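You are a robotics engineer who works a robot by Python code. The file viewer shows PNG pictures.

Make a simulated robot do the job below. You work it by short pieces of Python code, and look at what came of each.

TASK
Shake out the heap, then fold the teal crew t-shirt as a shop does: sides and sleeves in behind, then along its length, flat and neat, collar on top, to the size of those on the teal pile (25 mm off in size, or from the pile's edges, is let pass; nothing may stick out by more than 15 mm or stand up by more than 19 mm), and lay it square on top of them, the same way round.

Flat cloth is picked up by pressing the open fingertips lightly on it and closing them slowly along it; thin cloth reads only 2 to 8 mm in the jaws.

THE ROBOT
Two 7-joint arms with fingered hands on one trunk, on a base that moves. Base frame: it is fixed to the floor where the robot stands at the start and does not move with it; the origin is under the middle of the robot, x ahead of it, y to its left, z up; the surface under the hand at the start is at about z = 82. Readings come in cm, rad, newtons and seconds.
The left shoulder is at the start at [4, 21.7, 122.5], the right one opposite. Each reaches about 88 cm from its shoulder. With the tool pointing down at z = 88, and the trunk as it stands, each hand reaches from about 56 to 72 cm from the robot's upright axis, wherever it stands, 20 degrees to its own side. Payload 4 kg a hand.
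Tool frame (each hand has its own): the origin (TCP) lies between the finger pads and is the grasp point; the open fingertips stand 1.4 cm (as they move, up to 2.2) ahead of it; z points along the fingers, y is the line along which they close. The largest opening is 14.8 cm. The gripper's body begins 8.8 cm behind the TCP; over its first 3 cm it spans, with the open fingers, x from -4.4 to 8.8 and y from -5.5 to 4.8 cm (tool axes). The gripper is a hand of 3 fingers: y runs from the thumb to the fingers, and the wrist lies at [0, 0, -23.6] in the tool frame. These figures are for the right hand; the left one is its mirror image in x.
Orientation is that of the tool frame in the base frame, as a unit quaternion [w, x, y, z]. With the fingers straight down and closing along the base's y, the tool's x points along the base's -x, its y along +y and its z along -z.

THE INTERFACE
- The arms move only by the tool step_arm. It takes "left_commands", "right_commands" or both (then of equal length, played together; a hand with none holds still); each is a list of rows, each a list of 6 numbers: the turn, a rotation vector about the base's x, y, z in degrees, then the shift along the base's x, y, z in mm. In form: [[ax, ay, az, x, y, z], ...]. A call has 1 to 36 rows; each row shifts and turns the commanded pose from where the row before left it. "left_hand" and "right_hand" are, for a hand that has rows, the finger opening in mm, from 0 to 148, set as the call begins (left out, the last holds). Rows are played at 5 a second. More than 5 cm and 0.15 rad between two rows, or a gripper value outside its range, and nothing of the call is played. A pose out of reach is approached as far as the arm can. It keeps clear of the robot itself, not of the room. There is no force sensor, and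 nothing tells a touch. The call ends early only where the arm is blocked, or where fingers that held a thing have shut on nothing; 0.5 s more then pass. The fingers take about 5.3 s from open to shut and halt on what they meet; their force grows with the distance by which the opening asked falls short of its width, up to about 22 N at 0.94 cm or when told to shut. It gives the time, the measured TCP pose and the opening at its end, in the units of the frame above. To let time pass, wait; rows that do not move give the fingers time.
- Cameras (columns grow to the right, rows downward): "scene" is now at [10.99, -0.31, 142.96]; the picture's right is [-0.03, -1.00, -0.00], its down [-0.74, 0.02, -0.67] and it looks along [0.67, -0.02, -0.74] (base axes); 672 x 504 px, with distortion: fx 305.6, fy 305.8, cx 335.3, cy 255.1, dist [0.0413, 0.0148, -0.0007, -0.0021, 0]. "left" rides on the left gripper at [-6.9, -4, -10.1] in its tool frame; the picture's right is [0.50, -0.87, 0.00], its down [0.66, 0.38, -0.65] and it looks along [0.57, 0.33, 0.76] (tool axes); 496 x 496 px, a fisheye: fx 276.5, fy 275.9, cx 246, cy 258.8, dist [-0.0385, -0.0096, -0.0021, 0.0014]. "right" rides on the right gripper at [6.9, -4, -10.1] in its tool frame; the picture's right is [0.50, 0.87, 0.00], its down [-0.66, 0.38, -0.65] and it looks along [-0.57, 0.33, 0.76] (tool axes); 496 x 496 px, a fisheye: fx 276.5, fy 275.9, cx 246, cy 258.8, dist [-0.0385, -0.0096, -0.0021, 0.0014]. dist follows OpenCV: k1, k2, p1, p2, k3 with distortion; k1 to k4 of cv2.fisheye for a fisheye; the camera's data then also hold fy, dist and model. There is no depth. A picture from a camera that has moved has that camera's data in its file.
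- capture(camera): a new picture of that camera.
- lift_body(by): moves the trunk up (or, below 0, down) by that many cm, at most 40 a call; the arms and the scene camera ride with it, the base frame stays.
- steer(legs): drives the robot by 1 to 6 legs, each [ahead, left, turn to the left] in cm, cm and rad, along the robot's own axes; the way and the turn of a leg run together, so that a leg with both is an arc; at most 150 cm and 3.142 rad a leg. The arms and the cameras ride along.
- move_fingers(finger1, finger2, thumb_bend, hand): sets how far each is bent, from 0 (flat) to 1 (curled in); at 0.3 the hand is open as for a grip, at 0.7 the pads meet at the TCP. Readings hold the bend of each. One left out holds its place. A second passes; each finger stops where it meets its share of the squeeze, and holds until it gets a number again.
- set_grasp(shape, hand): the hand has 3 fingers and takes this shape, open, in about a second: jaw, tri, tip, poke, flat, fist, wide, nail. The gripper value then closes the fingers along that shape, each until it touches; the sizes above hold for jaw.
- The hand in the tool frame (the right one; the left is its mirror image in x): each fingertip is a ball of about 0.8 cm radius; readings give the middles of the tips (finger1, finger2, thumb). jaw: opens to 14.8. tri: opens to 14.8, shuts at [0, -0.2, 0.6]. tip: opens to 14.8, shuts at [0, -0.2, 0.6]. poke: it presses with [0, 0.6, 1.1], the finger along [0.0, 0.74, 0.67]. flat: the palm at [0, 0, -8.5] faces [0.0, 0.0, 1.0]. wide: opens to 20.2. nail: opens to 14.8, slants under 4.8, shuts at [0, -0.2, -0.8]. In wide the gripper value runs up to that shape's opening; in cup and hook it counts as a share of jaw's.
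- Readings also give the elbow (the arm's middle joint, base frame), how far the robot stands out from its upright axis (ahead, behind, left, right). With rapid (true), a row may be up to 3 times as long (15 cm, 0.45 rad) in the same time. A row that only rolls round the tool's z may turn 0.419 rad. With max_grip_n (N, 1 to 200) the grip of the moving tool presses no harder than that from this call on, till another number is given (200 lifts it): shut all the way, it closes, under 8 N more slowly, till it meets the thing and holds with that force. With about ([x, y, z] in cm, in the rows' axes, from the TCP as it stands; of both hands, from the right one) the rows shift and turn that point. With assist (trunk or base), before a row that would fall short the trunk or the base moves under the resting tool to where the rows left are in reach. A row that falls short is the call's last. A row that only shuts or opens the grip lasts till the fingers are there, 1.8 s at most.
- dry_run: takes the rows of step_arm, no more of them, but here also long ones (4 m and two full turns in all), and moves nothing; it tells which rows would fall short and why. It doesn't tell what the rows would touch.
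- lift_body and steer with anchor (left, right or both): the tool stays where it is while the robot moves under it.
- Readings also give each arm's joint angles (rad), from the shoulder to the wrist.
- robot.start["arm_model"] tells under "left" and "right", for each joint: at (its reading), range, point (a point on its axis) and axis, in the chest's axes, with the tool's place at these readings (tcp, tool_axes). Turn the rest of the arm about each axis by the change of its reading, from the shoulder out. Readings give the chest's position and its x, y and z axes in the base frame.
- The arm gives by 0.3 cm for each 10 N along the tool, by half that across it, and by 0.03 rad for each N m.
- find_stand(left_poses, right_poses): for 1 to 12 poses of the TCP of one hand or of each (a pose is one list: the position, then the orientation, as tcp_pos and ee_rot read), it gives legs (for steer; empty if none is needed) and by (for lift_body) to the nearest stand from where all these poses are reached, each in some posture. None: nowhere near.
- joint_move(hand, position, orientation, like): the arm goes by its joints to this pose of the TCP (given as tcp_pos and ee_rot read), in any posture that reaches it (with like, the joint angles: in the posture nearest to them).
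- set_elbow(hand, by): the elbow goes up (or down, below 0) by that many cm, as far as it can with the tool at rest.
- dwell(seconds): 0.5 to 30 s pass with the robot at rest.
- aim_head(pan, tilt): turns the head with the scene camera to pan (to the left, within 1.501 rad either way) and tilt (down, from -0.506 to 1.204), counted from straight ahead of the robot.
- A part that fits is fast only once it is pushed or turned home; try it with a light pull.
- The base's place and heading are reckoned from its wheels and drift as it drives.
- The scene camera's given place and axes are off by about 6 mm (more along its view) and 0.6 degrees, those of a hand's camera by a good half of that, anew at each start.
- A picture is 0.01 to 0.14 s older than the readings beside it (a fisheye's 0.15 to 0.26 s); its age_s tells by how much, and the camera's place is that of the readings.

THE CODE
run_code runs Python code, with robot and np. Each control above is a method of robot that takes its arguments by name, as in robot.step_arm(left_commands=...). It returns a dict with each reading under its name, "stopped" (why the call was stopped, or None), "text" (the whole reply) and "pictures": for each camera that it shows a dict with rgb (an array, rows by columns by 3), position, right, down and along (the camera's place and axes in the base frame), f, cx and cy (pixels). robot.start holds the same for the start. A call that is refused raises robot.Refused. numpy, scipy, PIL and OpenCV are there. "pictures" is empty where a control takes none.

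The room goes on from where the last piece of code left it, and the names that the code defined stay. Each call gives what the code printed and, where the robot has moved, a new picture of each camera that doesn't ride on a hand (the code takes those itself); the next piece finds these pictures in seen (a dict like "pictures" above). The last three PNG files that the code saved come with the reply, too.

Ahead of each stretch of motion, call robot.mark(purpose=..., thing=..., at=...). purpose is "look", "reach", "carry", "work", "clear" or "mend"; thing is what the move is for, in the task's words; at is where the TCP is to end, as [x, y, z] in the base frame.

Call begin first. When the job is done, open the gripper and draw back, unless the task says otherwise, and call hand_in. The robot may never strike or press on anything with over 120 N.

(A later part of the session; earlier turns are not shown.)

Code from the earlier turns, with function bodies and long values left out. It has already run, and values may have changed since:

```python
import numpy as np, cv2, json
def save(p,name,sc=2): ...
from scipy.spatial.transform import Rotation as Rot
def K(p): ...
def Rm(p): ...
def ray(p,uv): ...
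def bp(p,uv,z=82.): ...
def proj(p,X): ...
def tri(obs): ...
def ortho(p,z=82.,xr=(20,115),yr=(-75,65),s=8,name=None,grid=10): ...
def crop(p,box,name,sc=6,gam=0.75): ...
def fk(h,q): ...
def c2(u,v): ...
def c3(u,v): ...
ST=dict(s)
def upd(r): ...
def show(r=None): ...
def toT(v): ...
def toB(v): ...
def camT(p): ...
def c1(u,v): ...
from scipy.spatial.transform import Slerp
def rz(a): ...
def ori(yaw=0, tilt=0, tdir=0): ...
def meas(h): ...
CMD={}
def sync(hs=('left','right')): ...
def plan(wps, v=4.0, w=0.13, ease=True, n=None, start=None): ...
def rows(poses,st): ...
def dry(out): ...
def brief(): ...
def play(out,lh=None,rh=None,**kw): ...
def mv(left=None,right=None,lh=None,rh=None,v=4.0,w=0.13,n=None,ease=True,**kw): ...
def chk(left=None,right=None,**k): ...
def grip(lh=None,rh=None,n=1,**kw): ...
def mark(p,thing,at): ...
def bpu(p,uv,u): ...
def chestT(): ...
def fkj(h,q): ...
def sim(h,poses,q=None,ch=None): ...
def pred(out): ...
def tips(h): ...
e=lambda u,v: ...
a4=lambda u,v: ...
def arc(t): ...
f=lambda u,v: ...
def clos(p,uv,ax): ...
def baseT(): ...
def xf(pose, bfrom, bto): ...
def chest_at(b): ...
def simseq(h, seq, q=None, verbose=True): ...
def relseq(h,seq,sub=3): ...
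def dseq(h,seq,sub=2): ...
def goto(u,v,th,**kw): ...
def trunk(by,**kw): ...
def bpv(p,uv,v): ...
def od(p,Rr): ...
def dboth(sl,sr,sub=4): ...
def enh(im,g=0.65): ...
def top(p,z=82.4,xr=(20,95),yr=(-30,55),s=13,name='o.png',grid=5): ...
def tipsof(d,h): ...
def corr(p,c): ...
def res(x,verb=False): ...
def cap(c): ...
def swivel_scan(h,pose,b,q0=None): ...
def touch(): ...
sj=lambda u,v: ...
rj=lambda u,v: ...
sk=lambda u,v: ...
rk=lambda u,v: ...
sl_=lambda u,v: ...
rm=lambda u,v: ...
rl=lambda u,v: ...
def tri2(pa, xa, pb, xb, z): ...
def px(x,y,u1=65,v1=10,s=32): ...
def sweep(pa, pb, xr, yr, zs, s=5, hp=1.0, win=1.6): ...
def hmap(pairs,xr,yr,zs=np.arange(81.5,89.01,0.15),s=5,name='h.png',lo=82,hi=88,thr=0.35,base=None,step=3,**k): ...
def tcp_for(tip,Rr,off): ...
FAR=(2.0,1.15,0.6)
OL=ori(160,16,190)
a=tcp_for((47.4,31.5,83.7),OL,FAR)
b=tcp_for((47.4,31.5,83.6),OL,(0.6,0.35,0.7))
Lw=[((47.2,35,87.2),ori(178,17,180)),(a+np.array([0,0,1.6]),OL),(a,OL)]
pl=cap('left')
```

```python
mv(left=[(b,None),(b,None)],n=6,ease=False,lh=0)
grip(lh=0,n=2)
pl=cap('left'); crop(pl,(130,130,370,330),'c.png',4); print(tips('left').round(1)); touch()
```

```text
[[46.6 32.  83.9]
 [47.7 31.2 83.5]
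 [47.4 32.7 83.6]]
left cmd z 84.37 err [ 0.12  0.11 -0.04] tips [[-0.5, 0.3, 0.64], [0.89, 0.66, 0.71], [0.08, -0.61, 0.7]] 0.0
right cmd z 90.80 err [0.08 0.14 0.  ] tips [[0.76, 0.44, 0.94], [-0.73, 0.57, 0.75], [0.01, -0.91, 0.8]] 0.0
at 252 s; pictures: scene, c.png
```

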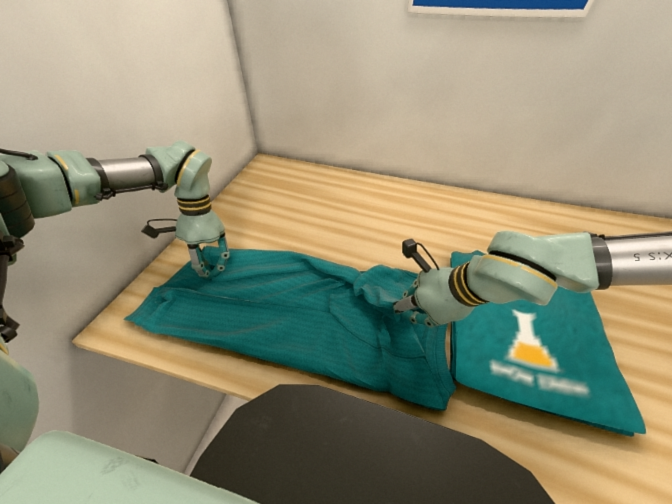

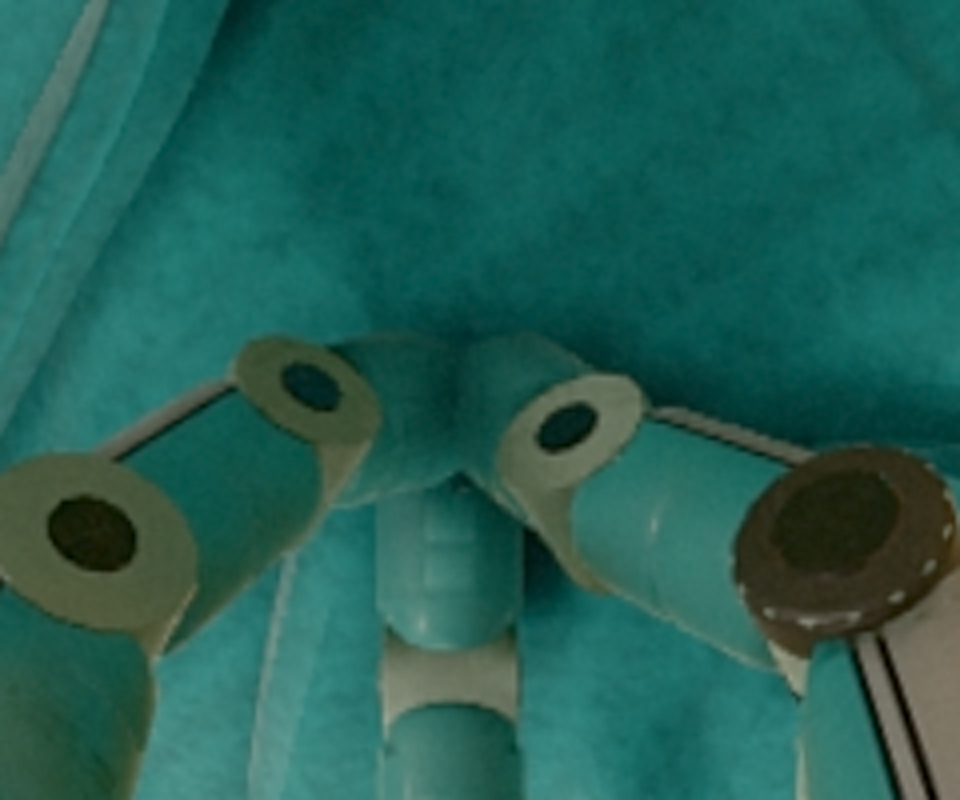

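```python
Lw=[((47.5,33,86.2),ori(160,16,187)),((48.5,38.0,86.4),ori(165,20,180))]
o=plan({'left':Lw},v=1.6); s=sim('left',o['left']); print(max(x[1][1] for x in s))
if max(x[1][1] for x in s)<41: mv(left=Lw,v=1.6)
p=cap('scene'); pl=cap('left'); pr=cap('right')
top(pl,z=83.0,xr=(28,65),yr=(2,48),s=22,name='o.png')
top(p,z=83.2,xr=(25,70),yr=(-30,50),s=15,name='o2.png')
```

```text
39.32466814821261
at 254 s; pictures: scene, o.png, o2.png
```

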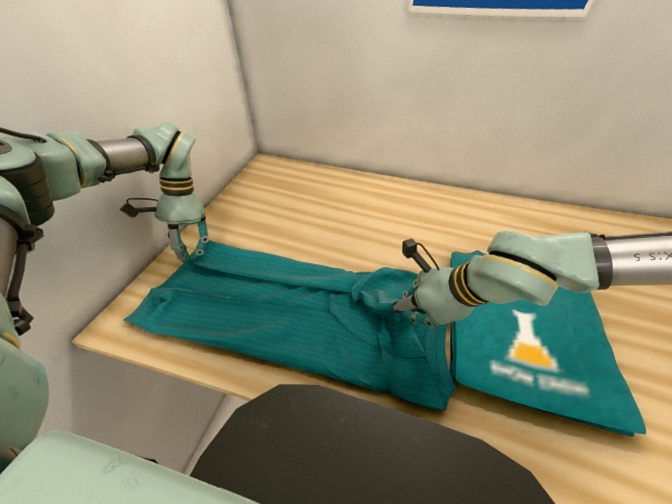

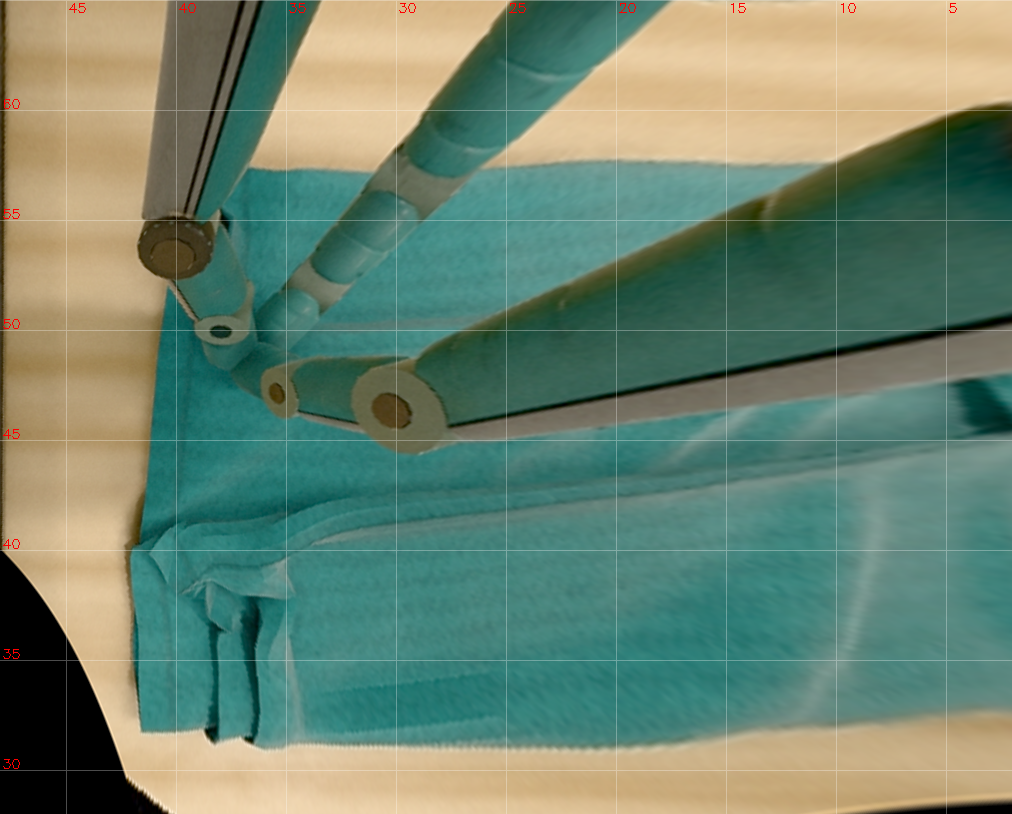

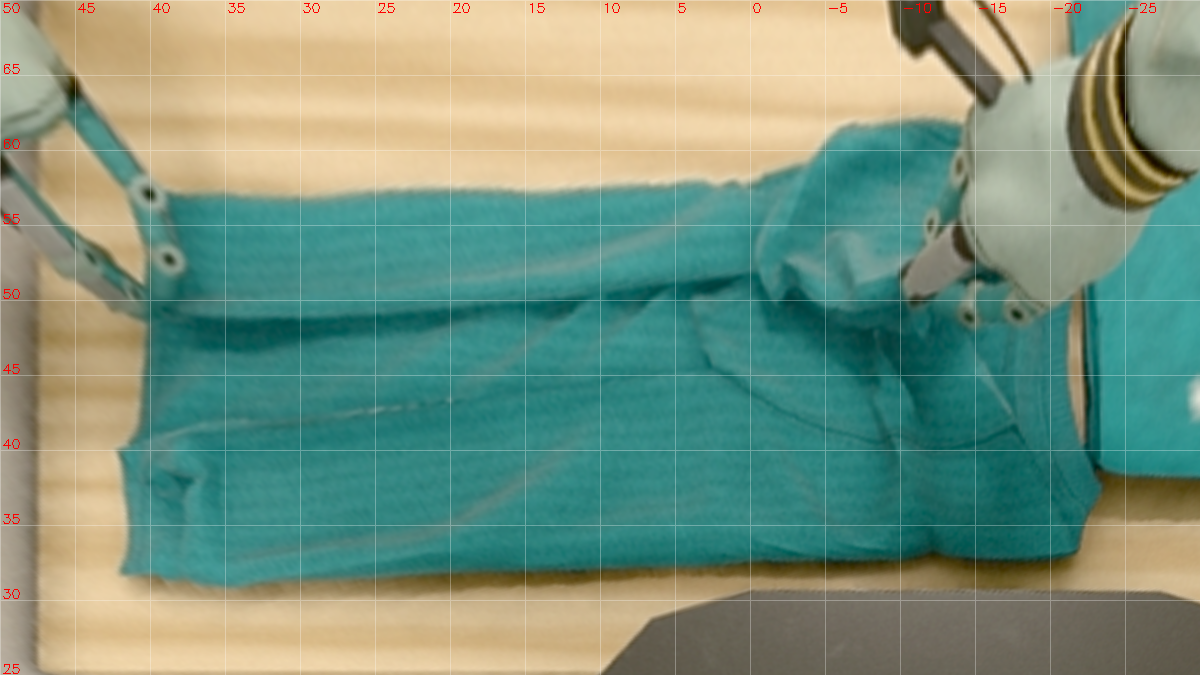

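```python
mark('work','teal t-shirt, lay far sleeve and flap down',(44.3,-12.4,86.4))
Lw=[((48.7,38.9,84.9),ori(165,20,180))]
Rw=[((44.3,-12.4,86.4),ori(216,30,66))]
mv(left=Lw,right=Rw,n=4,ease=False)
p=cap('scene'); pl=cap('left'); pr=cap('right')
crop(pr,(100,20,480,330),'c.png',3.2)
top(pr,z=84.0,xr=(28,66),yr=(-28,18),s=24,name='o3.png')
top(p,z=83.2,xr=(25,70),yr=(-30,50),s=15,name='o2.png')
```

```text
at 256 s; pictures: scene, c.png, o3.png, o2.png
```

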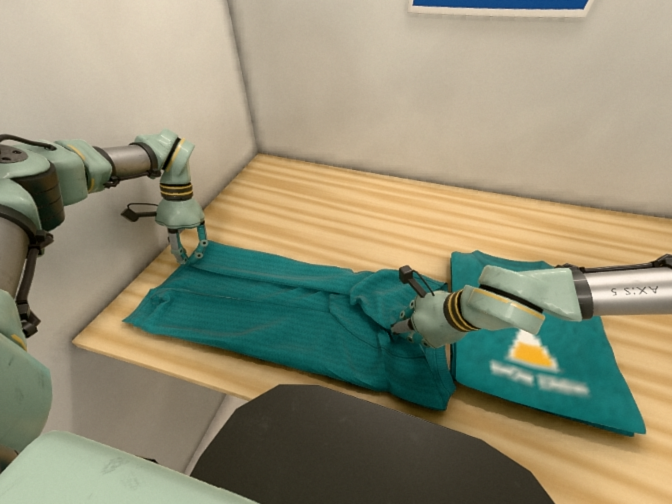

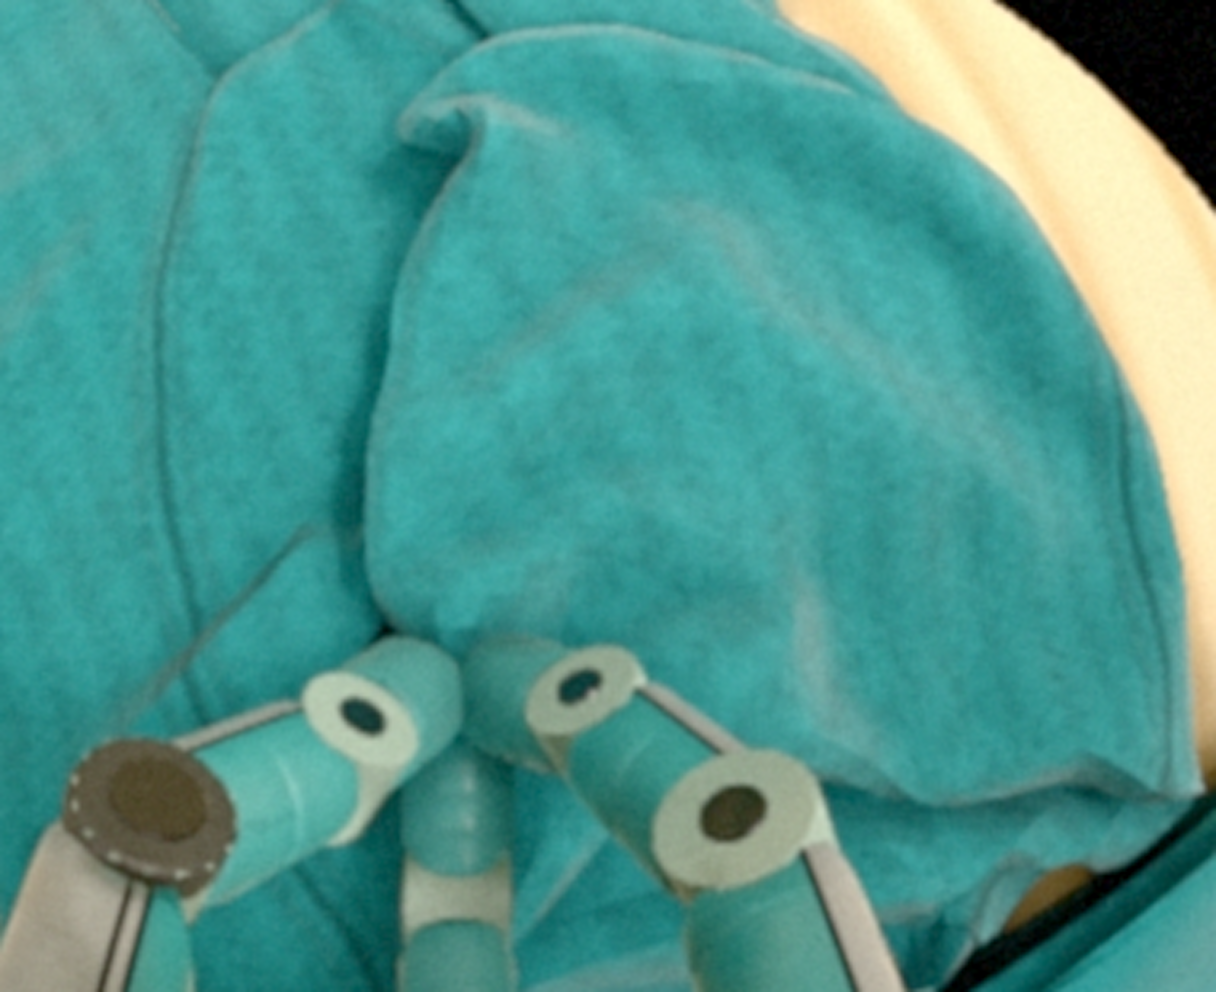

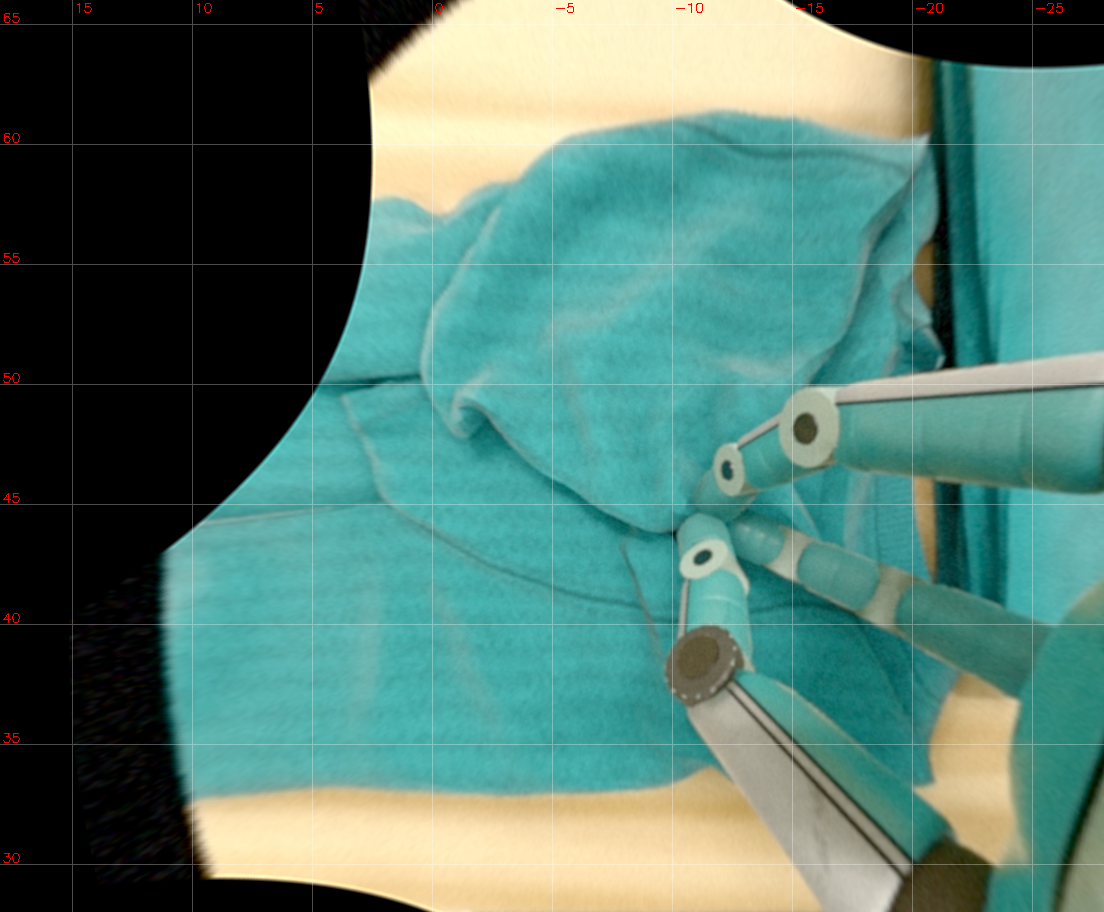

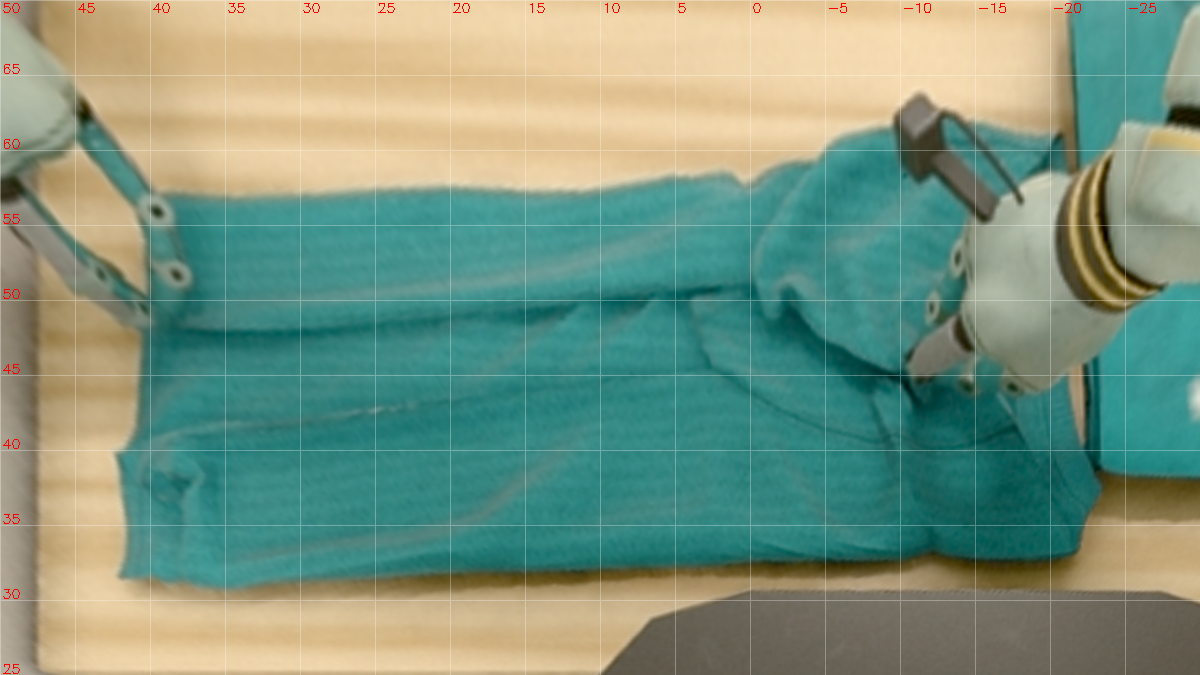

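```python
mv(right=[((41.9,-11.2,86.1),ori(217,30,67))],n=3,ease=False)
p=cap('scene'); pr1=pr; pr=cap('right')
top(pr,z=84.0,xr=(28,66),yr=(-28,18),s=24,name='o3.png')
top(p,z=83.2,xr=(25,70),yr=(-30,50),s=15,name='o2.png')
H,C=hmap([(p,pr)],(38,64),(-24,8),name='h.png',step=2,win=1.2,hp=0.8,thr=0.3)
```

```text
at 258 s; pictures: scene, o3.png, o2.png, h.png
```

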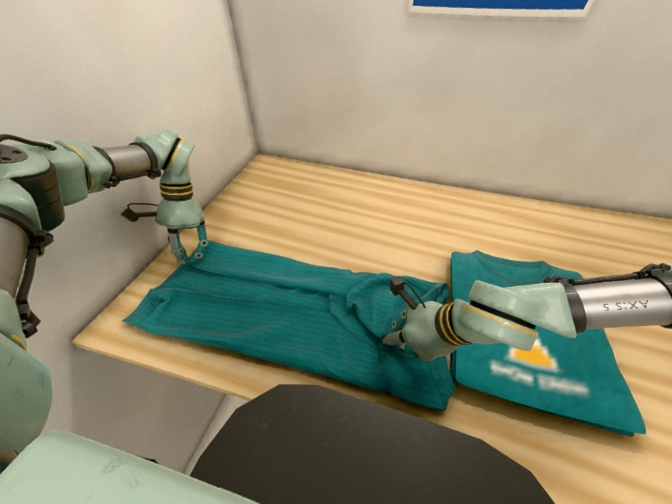

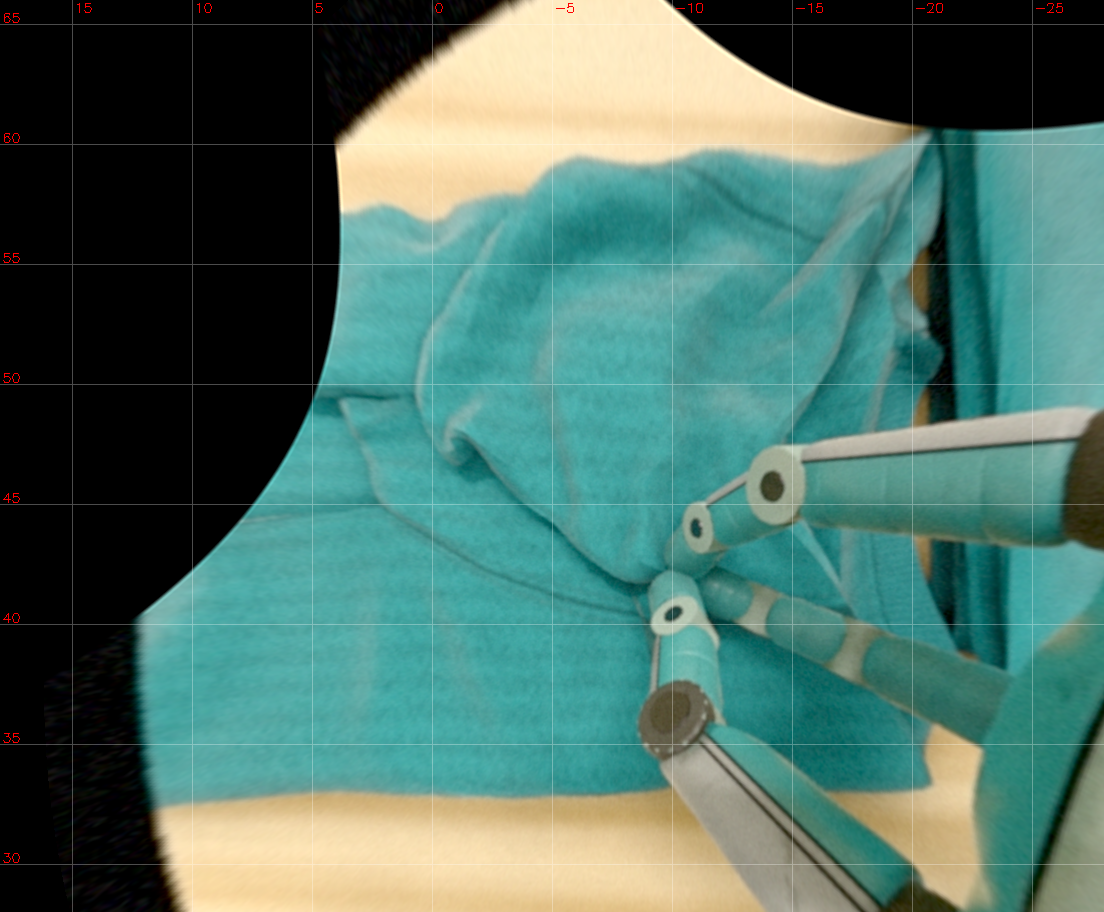

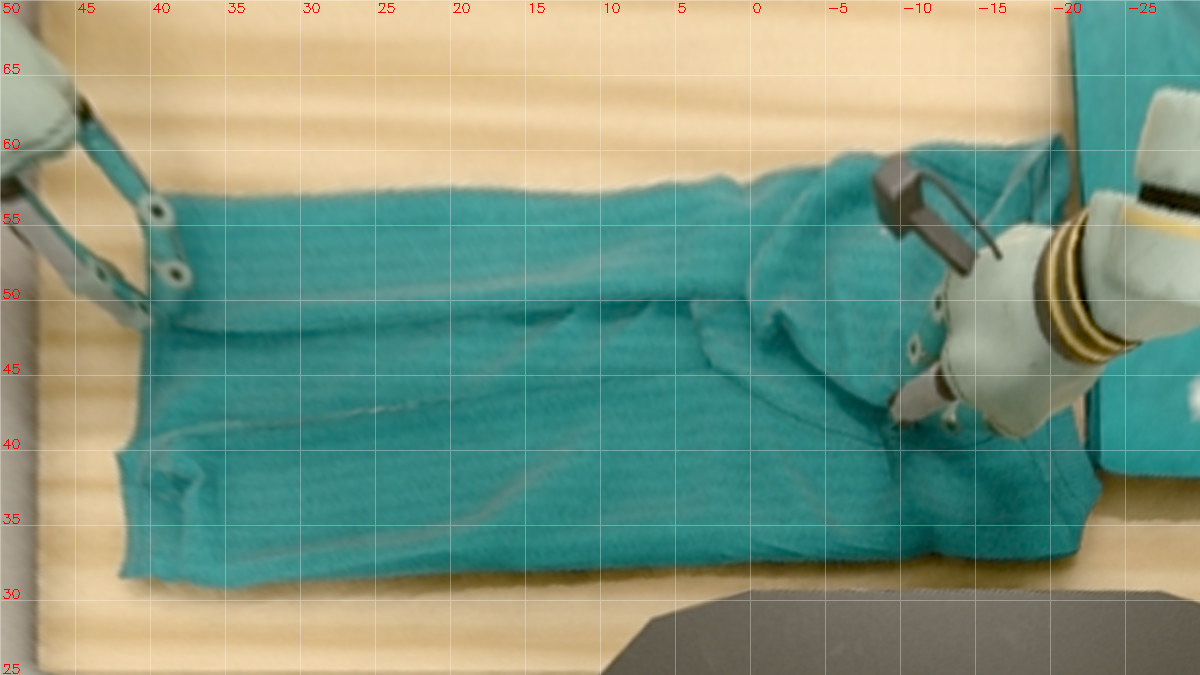

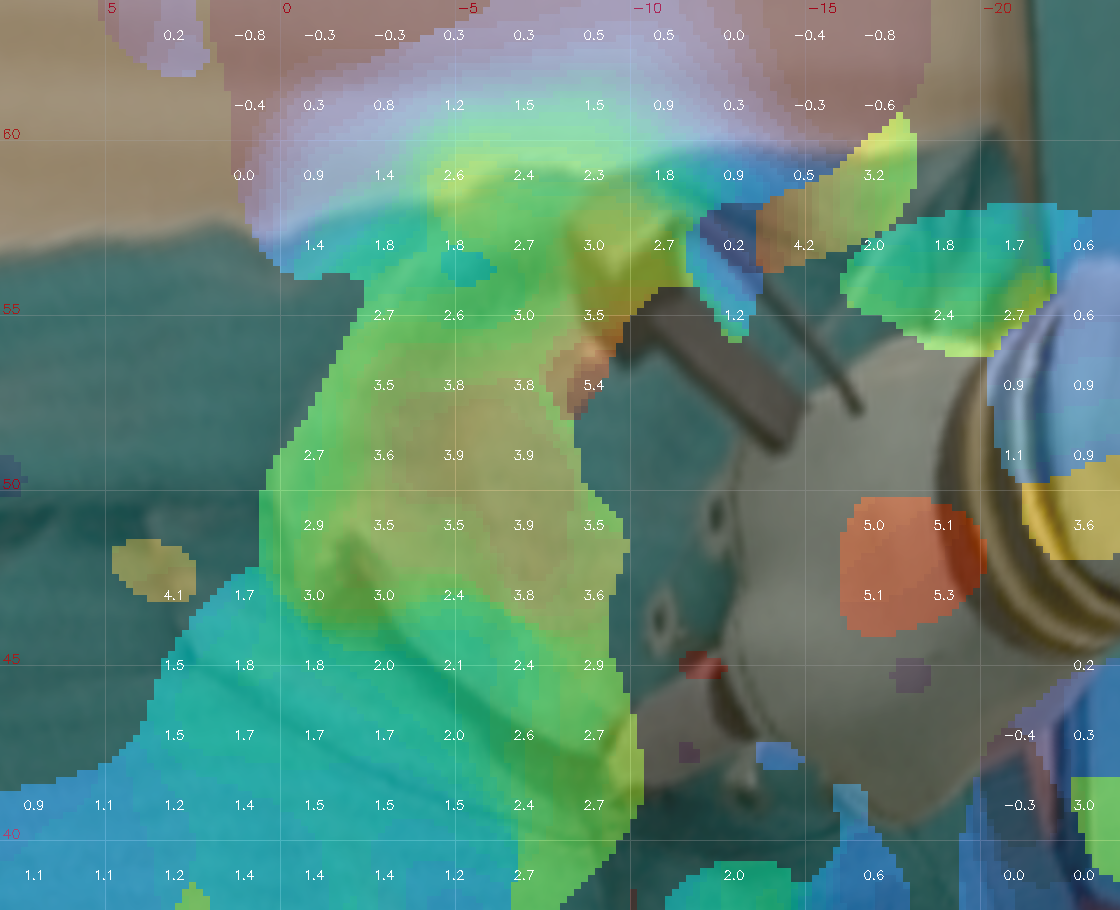

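```python
mark('clear','teal t-shirt',(43,-12,91))
pR=CMD['right'][0]; pL=CMD['left'][0]
mv(left=[(pL+np.array([0,0,0.5]),None)],right=[(pR+np.array([0,-0.2,0.9]),None)],n=5,ease=False,lh=32,rh=36)
Lw=[((48.7,38.5,88),None),((47.5,35,93),ori(165,18,175))]
Rw=[((42.5,-12.5,89.6),ori(217,28,67)),((48.5,-8.5,91.5),ori(222,6,67))]
o=plan({'left':Lw,'right':Rw},v=3); pred(o)
mv(left=Lw,right=Rw,v=3,rh=75)
p=cap('scene'); pr=cap('right'); pl=cap('left')
top(pl,z=83.0,xr=(28,62),yr=(8,48),s=26,name='o.png')
top(p,z=83.2,xr=(25,70),yr=(-30,50),s=15,name='o2.png')
H,C=hmap([(p,pr)],(36,64),(-24,8),name='h.png',step=2,win=1.2,hp=0.8,thr=0.3)
print(tips('right').round(1))
```

```text
left rows 6 elbow end [ 28.  39. 121.] max v 39.0 min z 117.0 q end [ 1.72  0.99 -1.93  1.31 -2.07  2.07  0.9 ] qmin [ 1.5  0.9 -1.9  1.  -2.1  2.   0.7] qmax [ 1.7  1.  -1.9  1.3 -2.   2.1  0.9]
right rows 6 elbow end [ 41. -35. 128.] max v -35.0 min z 120.0 q end [ 1.86  0.11 -2.09  1.67 -1.64  1.14 -1.19] qmin [ 1.6  0.1 -2.1  1.7 -2.4  0.9 -1.2] qmax [ 1.9  0.5 -2.   2.2 -1.6  1.1 -0.5]
[[ 53.   -7.4  91. ]
 [ 47.3 -12.7  90.4]
 [ 45.5  -5.   91.1]]
at 261 s; pictures: scene, o.png, o2.png, h.png
```

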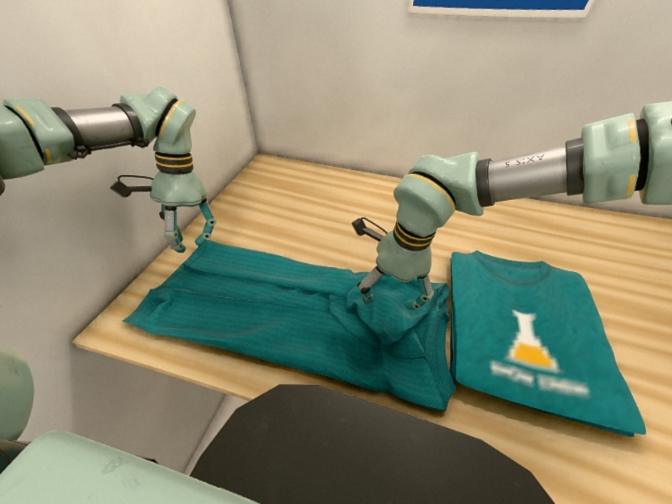

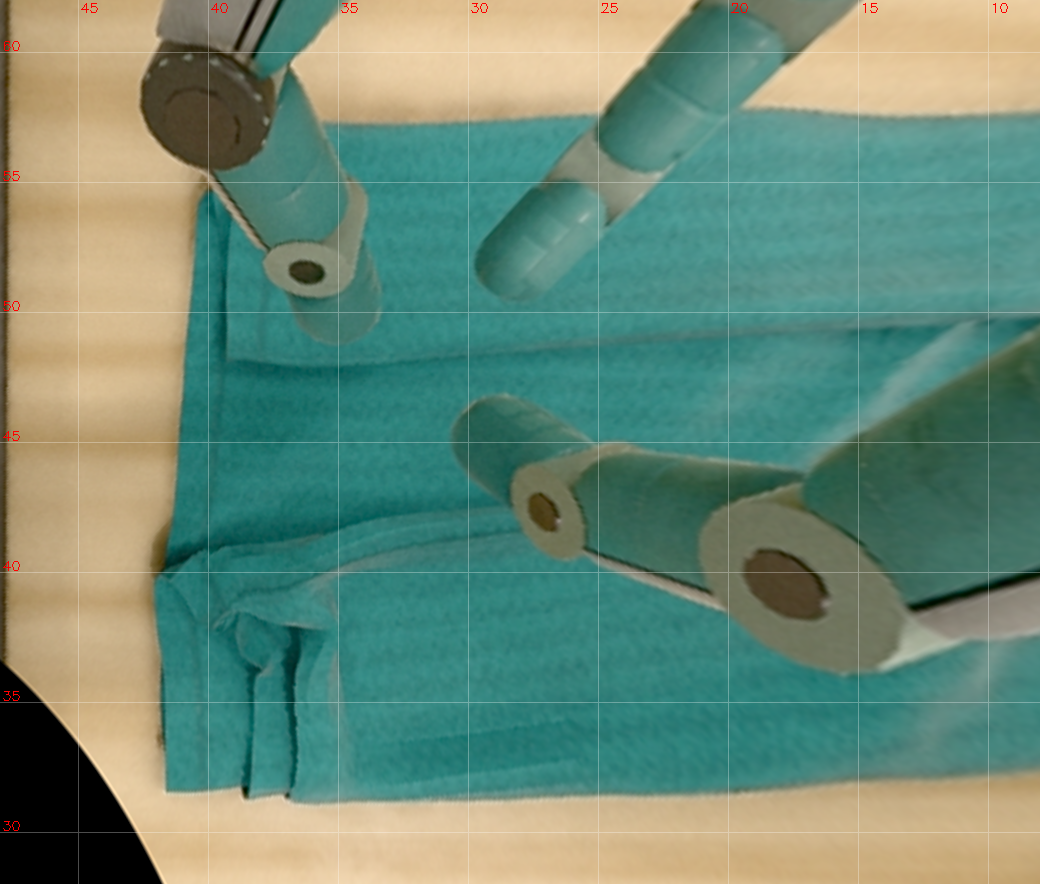

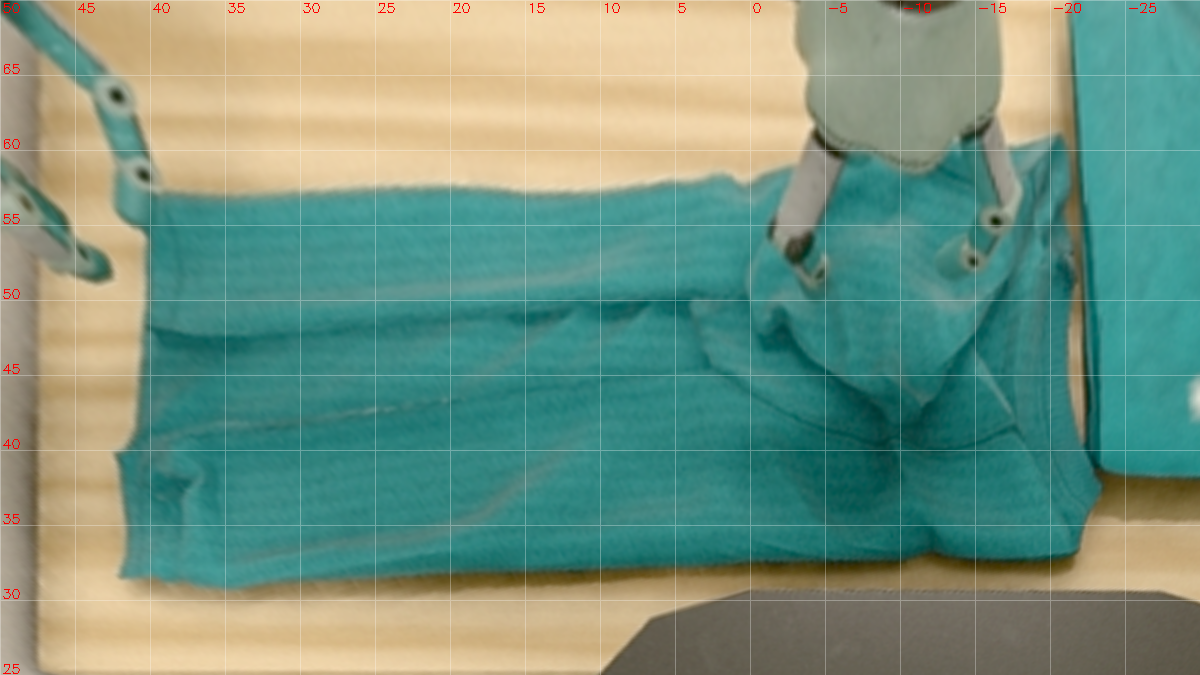

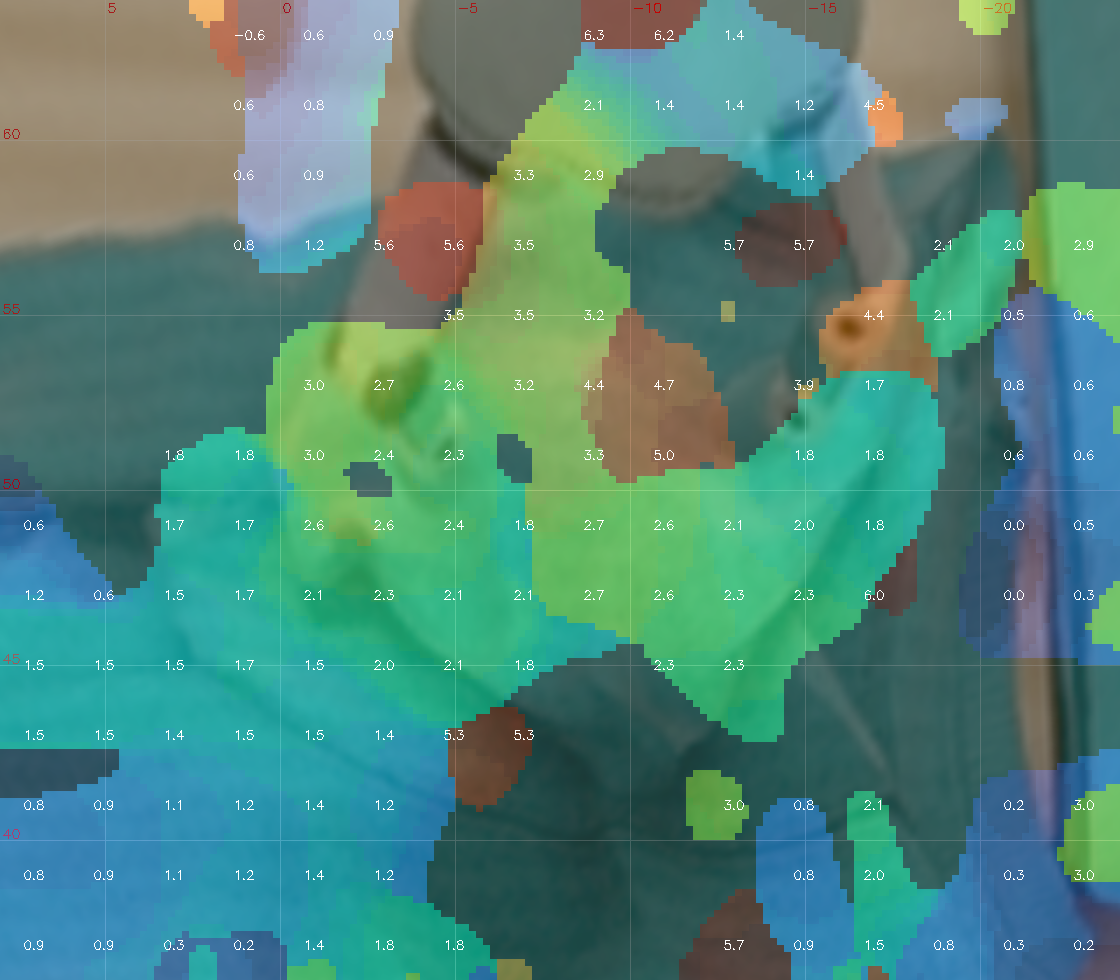

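```python
mark('work','teal t-shirt, pat the sleeves flat',(52,-7,85.1))
OR=ori(222,0,0)
mv(right=[((51.7,-7,89),OR),((52,-7,85.1),OR)],v=2.0,rh=62)
touch()
pr_a=cap('right'); save(pr_a,'r.png')
mv(right=[((52,-7,89),OR),((51,-3,95),OR)],v=3)
p=cap('scene'); pr=cap('right')
top(pr,z=84.0,xr=(28,66),yr=(-28,18),s=24,name='o3.png')
H,C=hmap([(p,pr)],(36,64),(-24,8),name='h.png',step=2,win=1.2,hp=0.8,thr=0.3)
```

```text
left cmd z 93.00 err [ 0.08  0.08 -0.07] tips [[-2.14, 1.3, 0.5], [2.12, 1.19, 0.58], [0.05, -2.44, 0.65]] 3.33
right cmd z 85.10 err [ 0.12  0.13 -0.08] tips [[3.41, 1.82, 0.59], [-3.38, 1.91, 0.59], [-0.02, -3.85, 0.57]] 6.16
at 266 s; pictures: scene, r.png, o3.png, h.png
```

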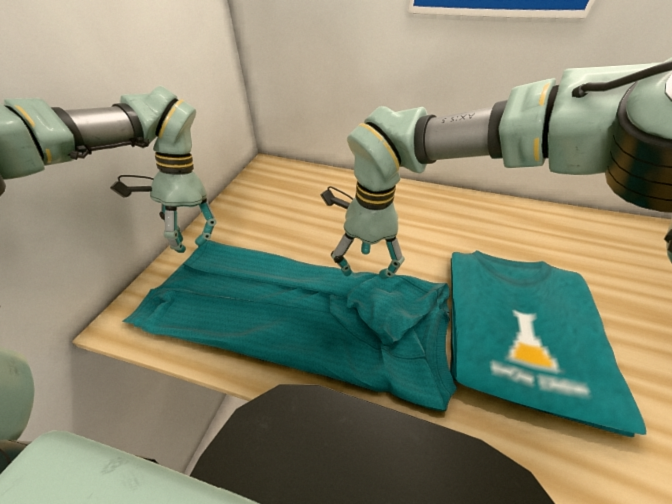

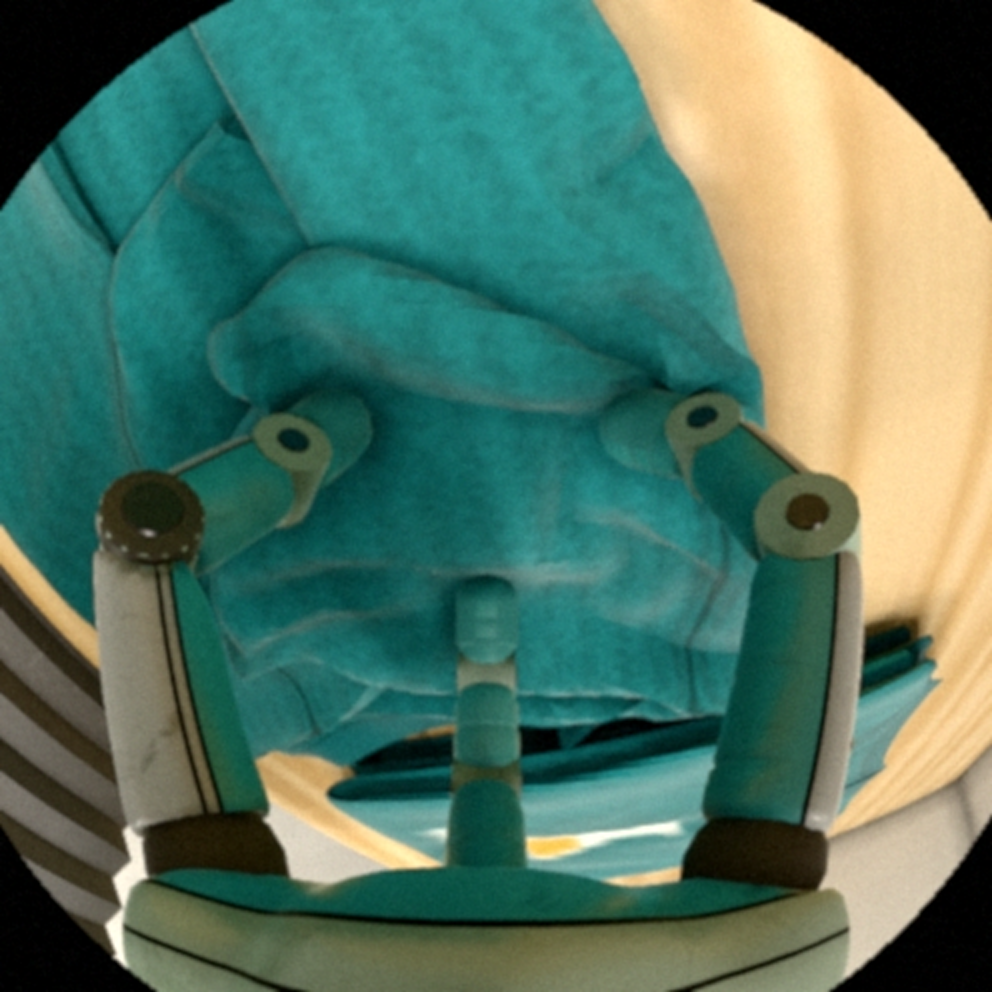

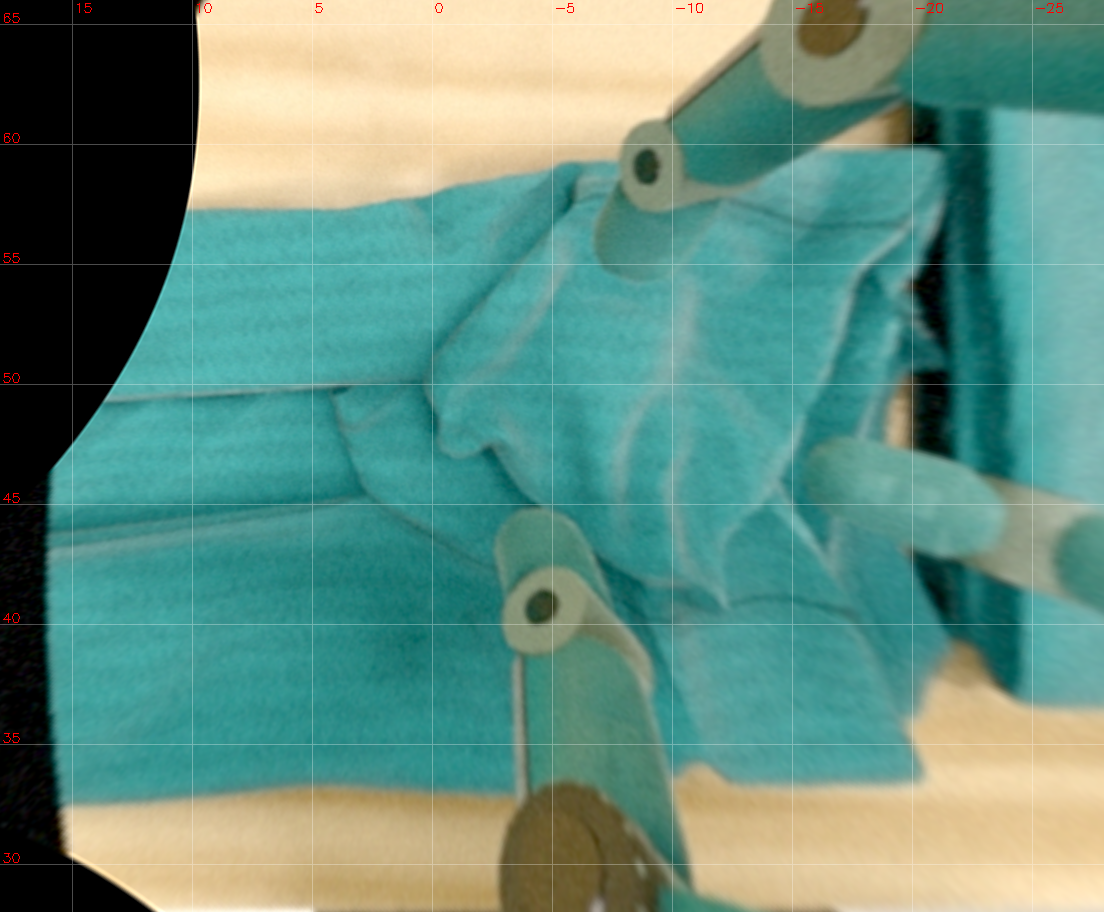

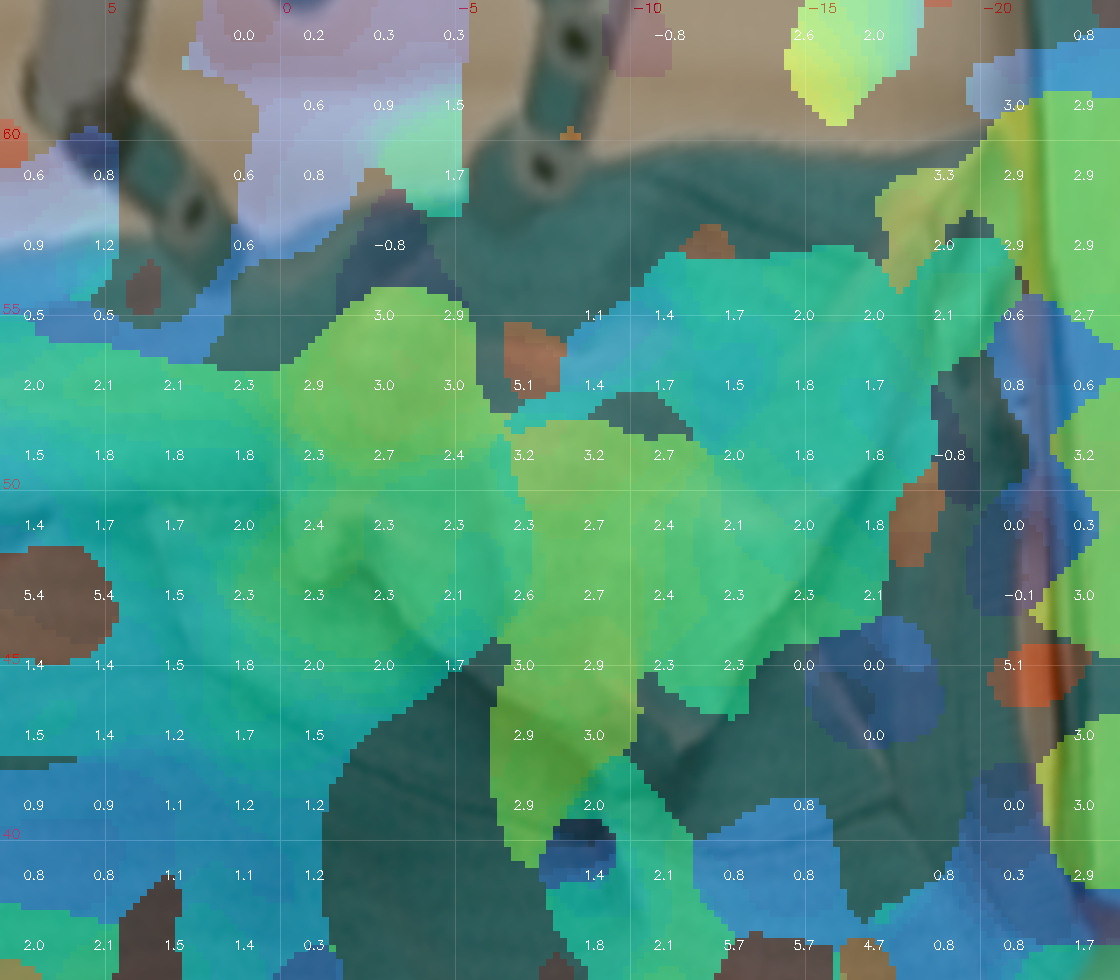

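```python
import io,contextlib
def runseq(h,seq,q=None,p0=None,b0=None):
    q=np.array(ST[h+'_joint angles']) if q is None else q
    p0=p0 or CMD[h]; b0=baseT() if b0 is None else np.array(b0,float); res=[]
    for pose,b in seq:
        b=np.array(b,float); pose=(np.array(pose[0],float),pose[1]); sl=Slerp([0,1],Rot.from_matrix([p0[1],pose[1]])); E=[];Q=[];er=0
        for t in np.linspace(0,1,11)[1:]:
            bb=b0+(b-b0)*t; pp=(p0[0]+(pose[0]-p0[0])*t,sl(t).as_matrix())
            q,e,r_=sim(h,[pp],q,chest_at(bb))[0]; E.append(e); Q.append(q); er=max(er,r_)
        E=np.array(E); Q=np.array(Q); res.append(dict(e=E[-1].round(0),maxv=E[:,1].max().round(1),q=q.round(2),q4min=Q[:,3].min().round(2),qmin=Q.min(0).round(2),qmax=Q.max(0).round(2),err=round(er,2)))
        p0,b0=pose,b
    return res
B0=baseT(); print(B0)
for b in ((-0.8,-1,44),(-0.8,-3,55),(-0.8,0,55),(-0.8,-4,65),(-0.8,-1,65),(-0.8,-4,75)):
    b=(*b,118.4)
    P1=((42,30,95),ori(165,10,60))
    l=runseq('left',[(P1,B0),(P1,b),(((33.8,39.6,84),ori(180,12,30)),b)])
    r=runseq('right',[(CMD['right'],b),(((55,38,92),ori(222,12,55)),b),(((55,38.5,84),ori(222,0,55)),b)])
    print(b,'L',[x['maxv'] for x in l],[x['q4min'] for x in l],l[-1]['e'],l[-1]['q'],'| R',r[-1]['q'],r[-1]['err'])
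```

```text
[  1.11535571 -11.68690214  -0.22918312 118.43      ]
(-0.8, -1, 44, 118.4) L [np.float64(44.5), np.float64(45.0), np.float64(49.2)] [np.float64(1.41), np.float64(1.38), np.float64(1.42)] [  5.  49. 112.] [ 1.4   0.36 -1.69  1.66 -2.41  1.57  1.7 ] | R [ 1.34 -0.26 -2.24 -0.26 -1.44  1.78 -2.04] 2.14
(-0.8, -3, 55, 118.4) L [np.float64(44.5), np.float64(44.6), np.float64(43.6)] [np.float64(1.41), np.float64(1.11), np.float64(1.16)] [  3.  44. 112.] [ 1.4   0.13 -1.68  1.41 -2.33  1.52  1.51] | R [ 1.58  0.23 -2.27  0.67 -1.37  1.38 -1.43] 0.0
(-0.8, 0, 55, 118.4) L [np.float64(44.5), np.float64(44.8), np.float64(46.1)] [np.float64(1.41), np.float64(1.15), np.float64(1.21)] [  4.  46. 112.] [ 1.4   0.11 -1.69  1.48 -2.37  1.55  1.59] | R [ 1.66  0.33 -2.34  0.92 -1.34  1.25 -1.29] 0.0
(-0.8, -4, 65, 118.4) L [np.float64(44.5), np.float64(44.4), np.float64(38.4)] [np.float64(1.41), np.float64(0.82), np.float64(0.88)] [  2.  38. 112.] [ 1.39 -0.1  -1.69  1.16 -2.26  1.49  1.33] | R [ 4.23  2.65 -3.92  0.95 -2.97  2.14 -1.67] 0.0
(-0.8, -1, 65, 118.4) L [np.float64(44.5), np.float64(44.6), np.float64(41.2)] [np.float64(1.41), np.float64(0.89), np.float64(0.96)] [  2.  41. 112.] [ 1.39 -0.11 -1.7   1.25 -2.3   1.51  1.42] | R [ 4.19  2.54 -3.98  1.13 -2.88  2.15 -1.59] 0.0
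(-0.8, -4, 75, 118.4) L [np.float64(44.5), np.float64(44.3), np.float64(33.3)] [np.float64(1.41), np.float64(0.33), np.float64(0.5)] [  2.  33. 112.] [ 1.38 -0.35 -1.71  0.9  -2.18  1.45  1.15] | R [ 4.05  2.4  -3.75  1.19 -3.    2.24 -1.65] 0.0
at 266 s; pictures: none, as the robot has not moved
```

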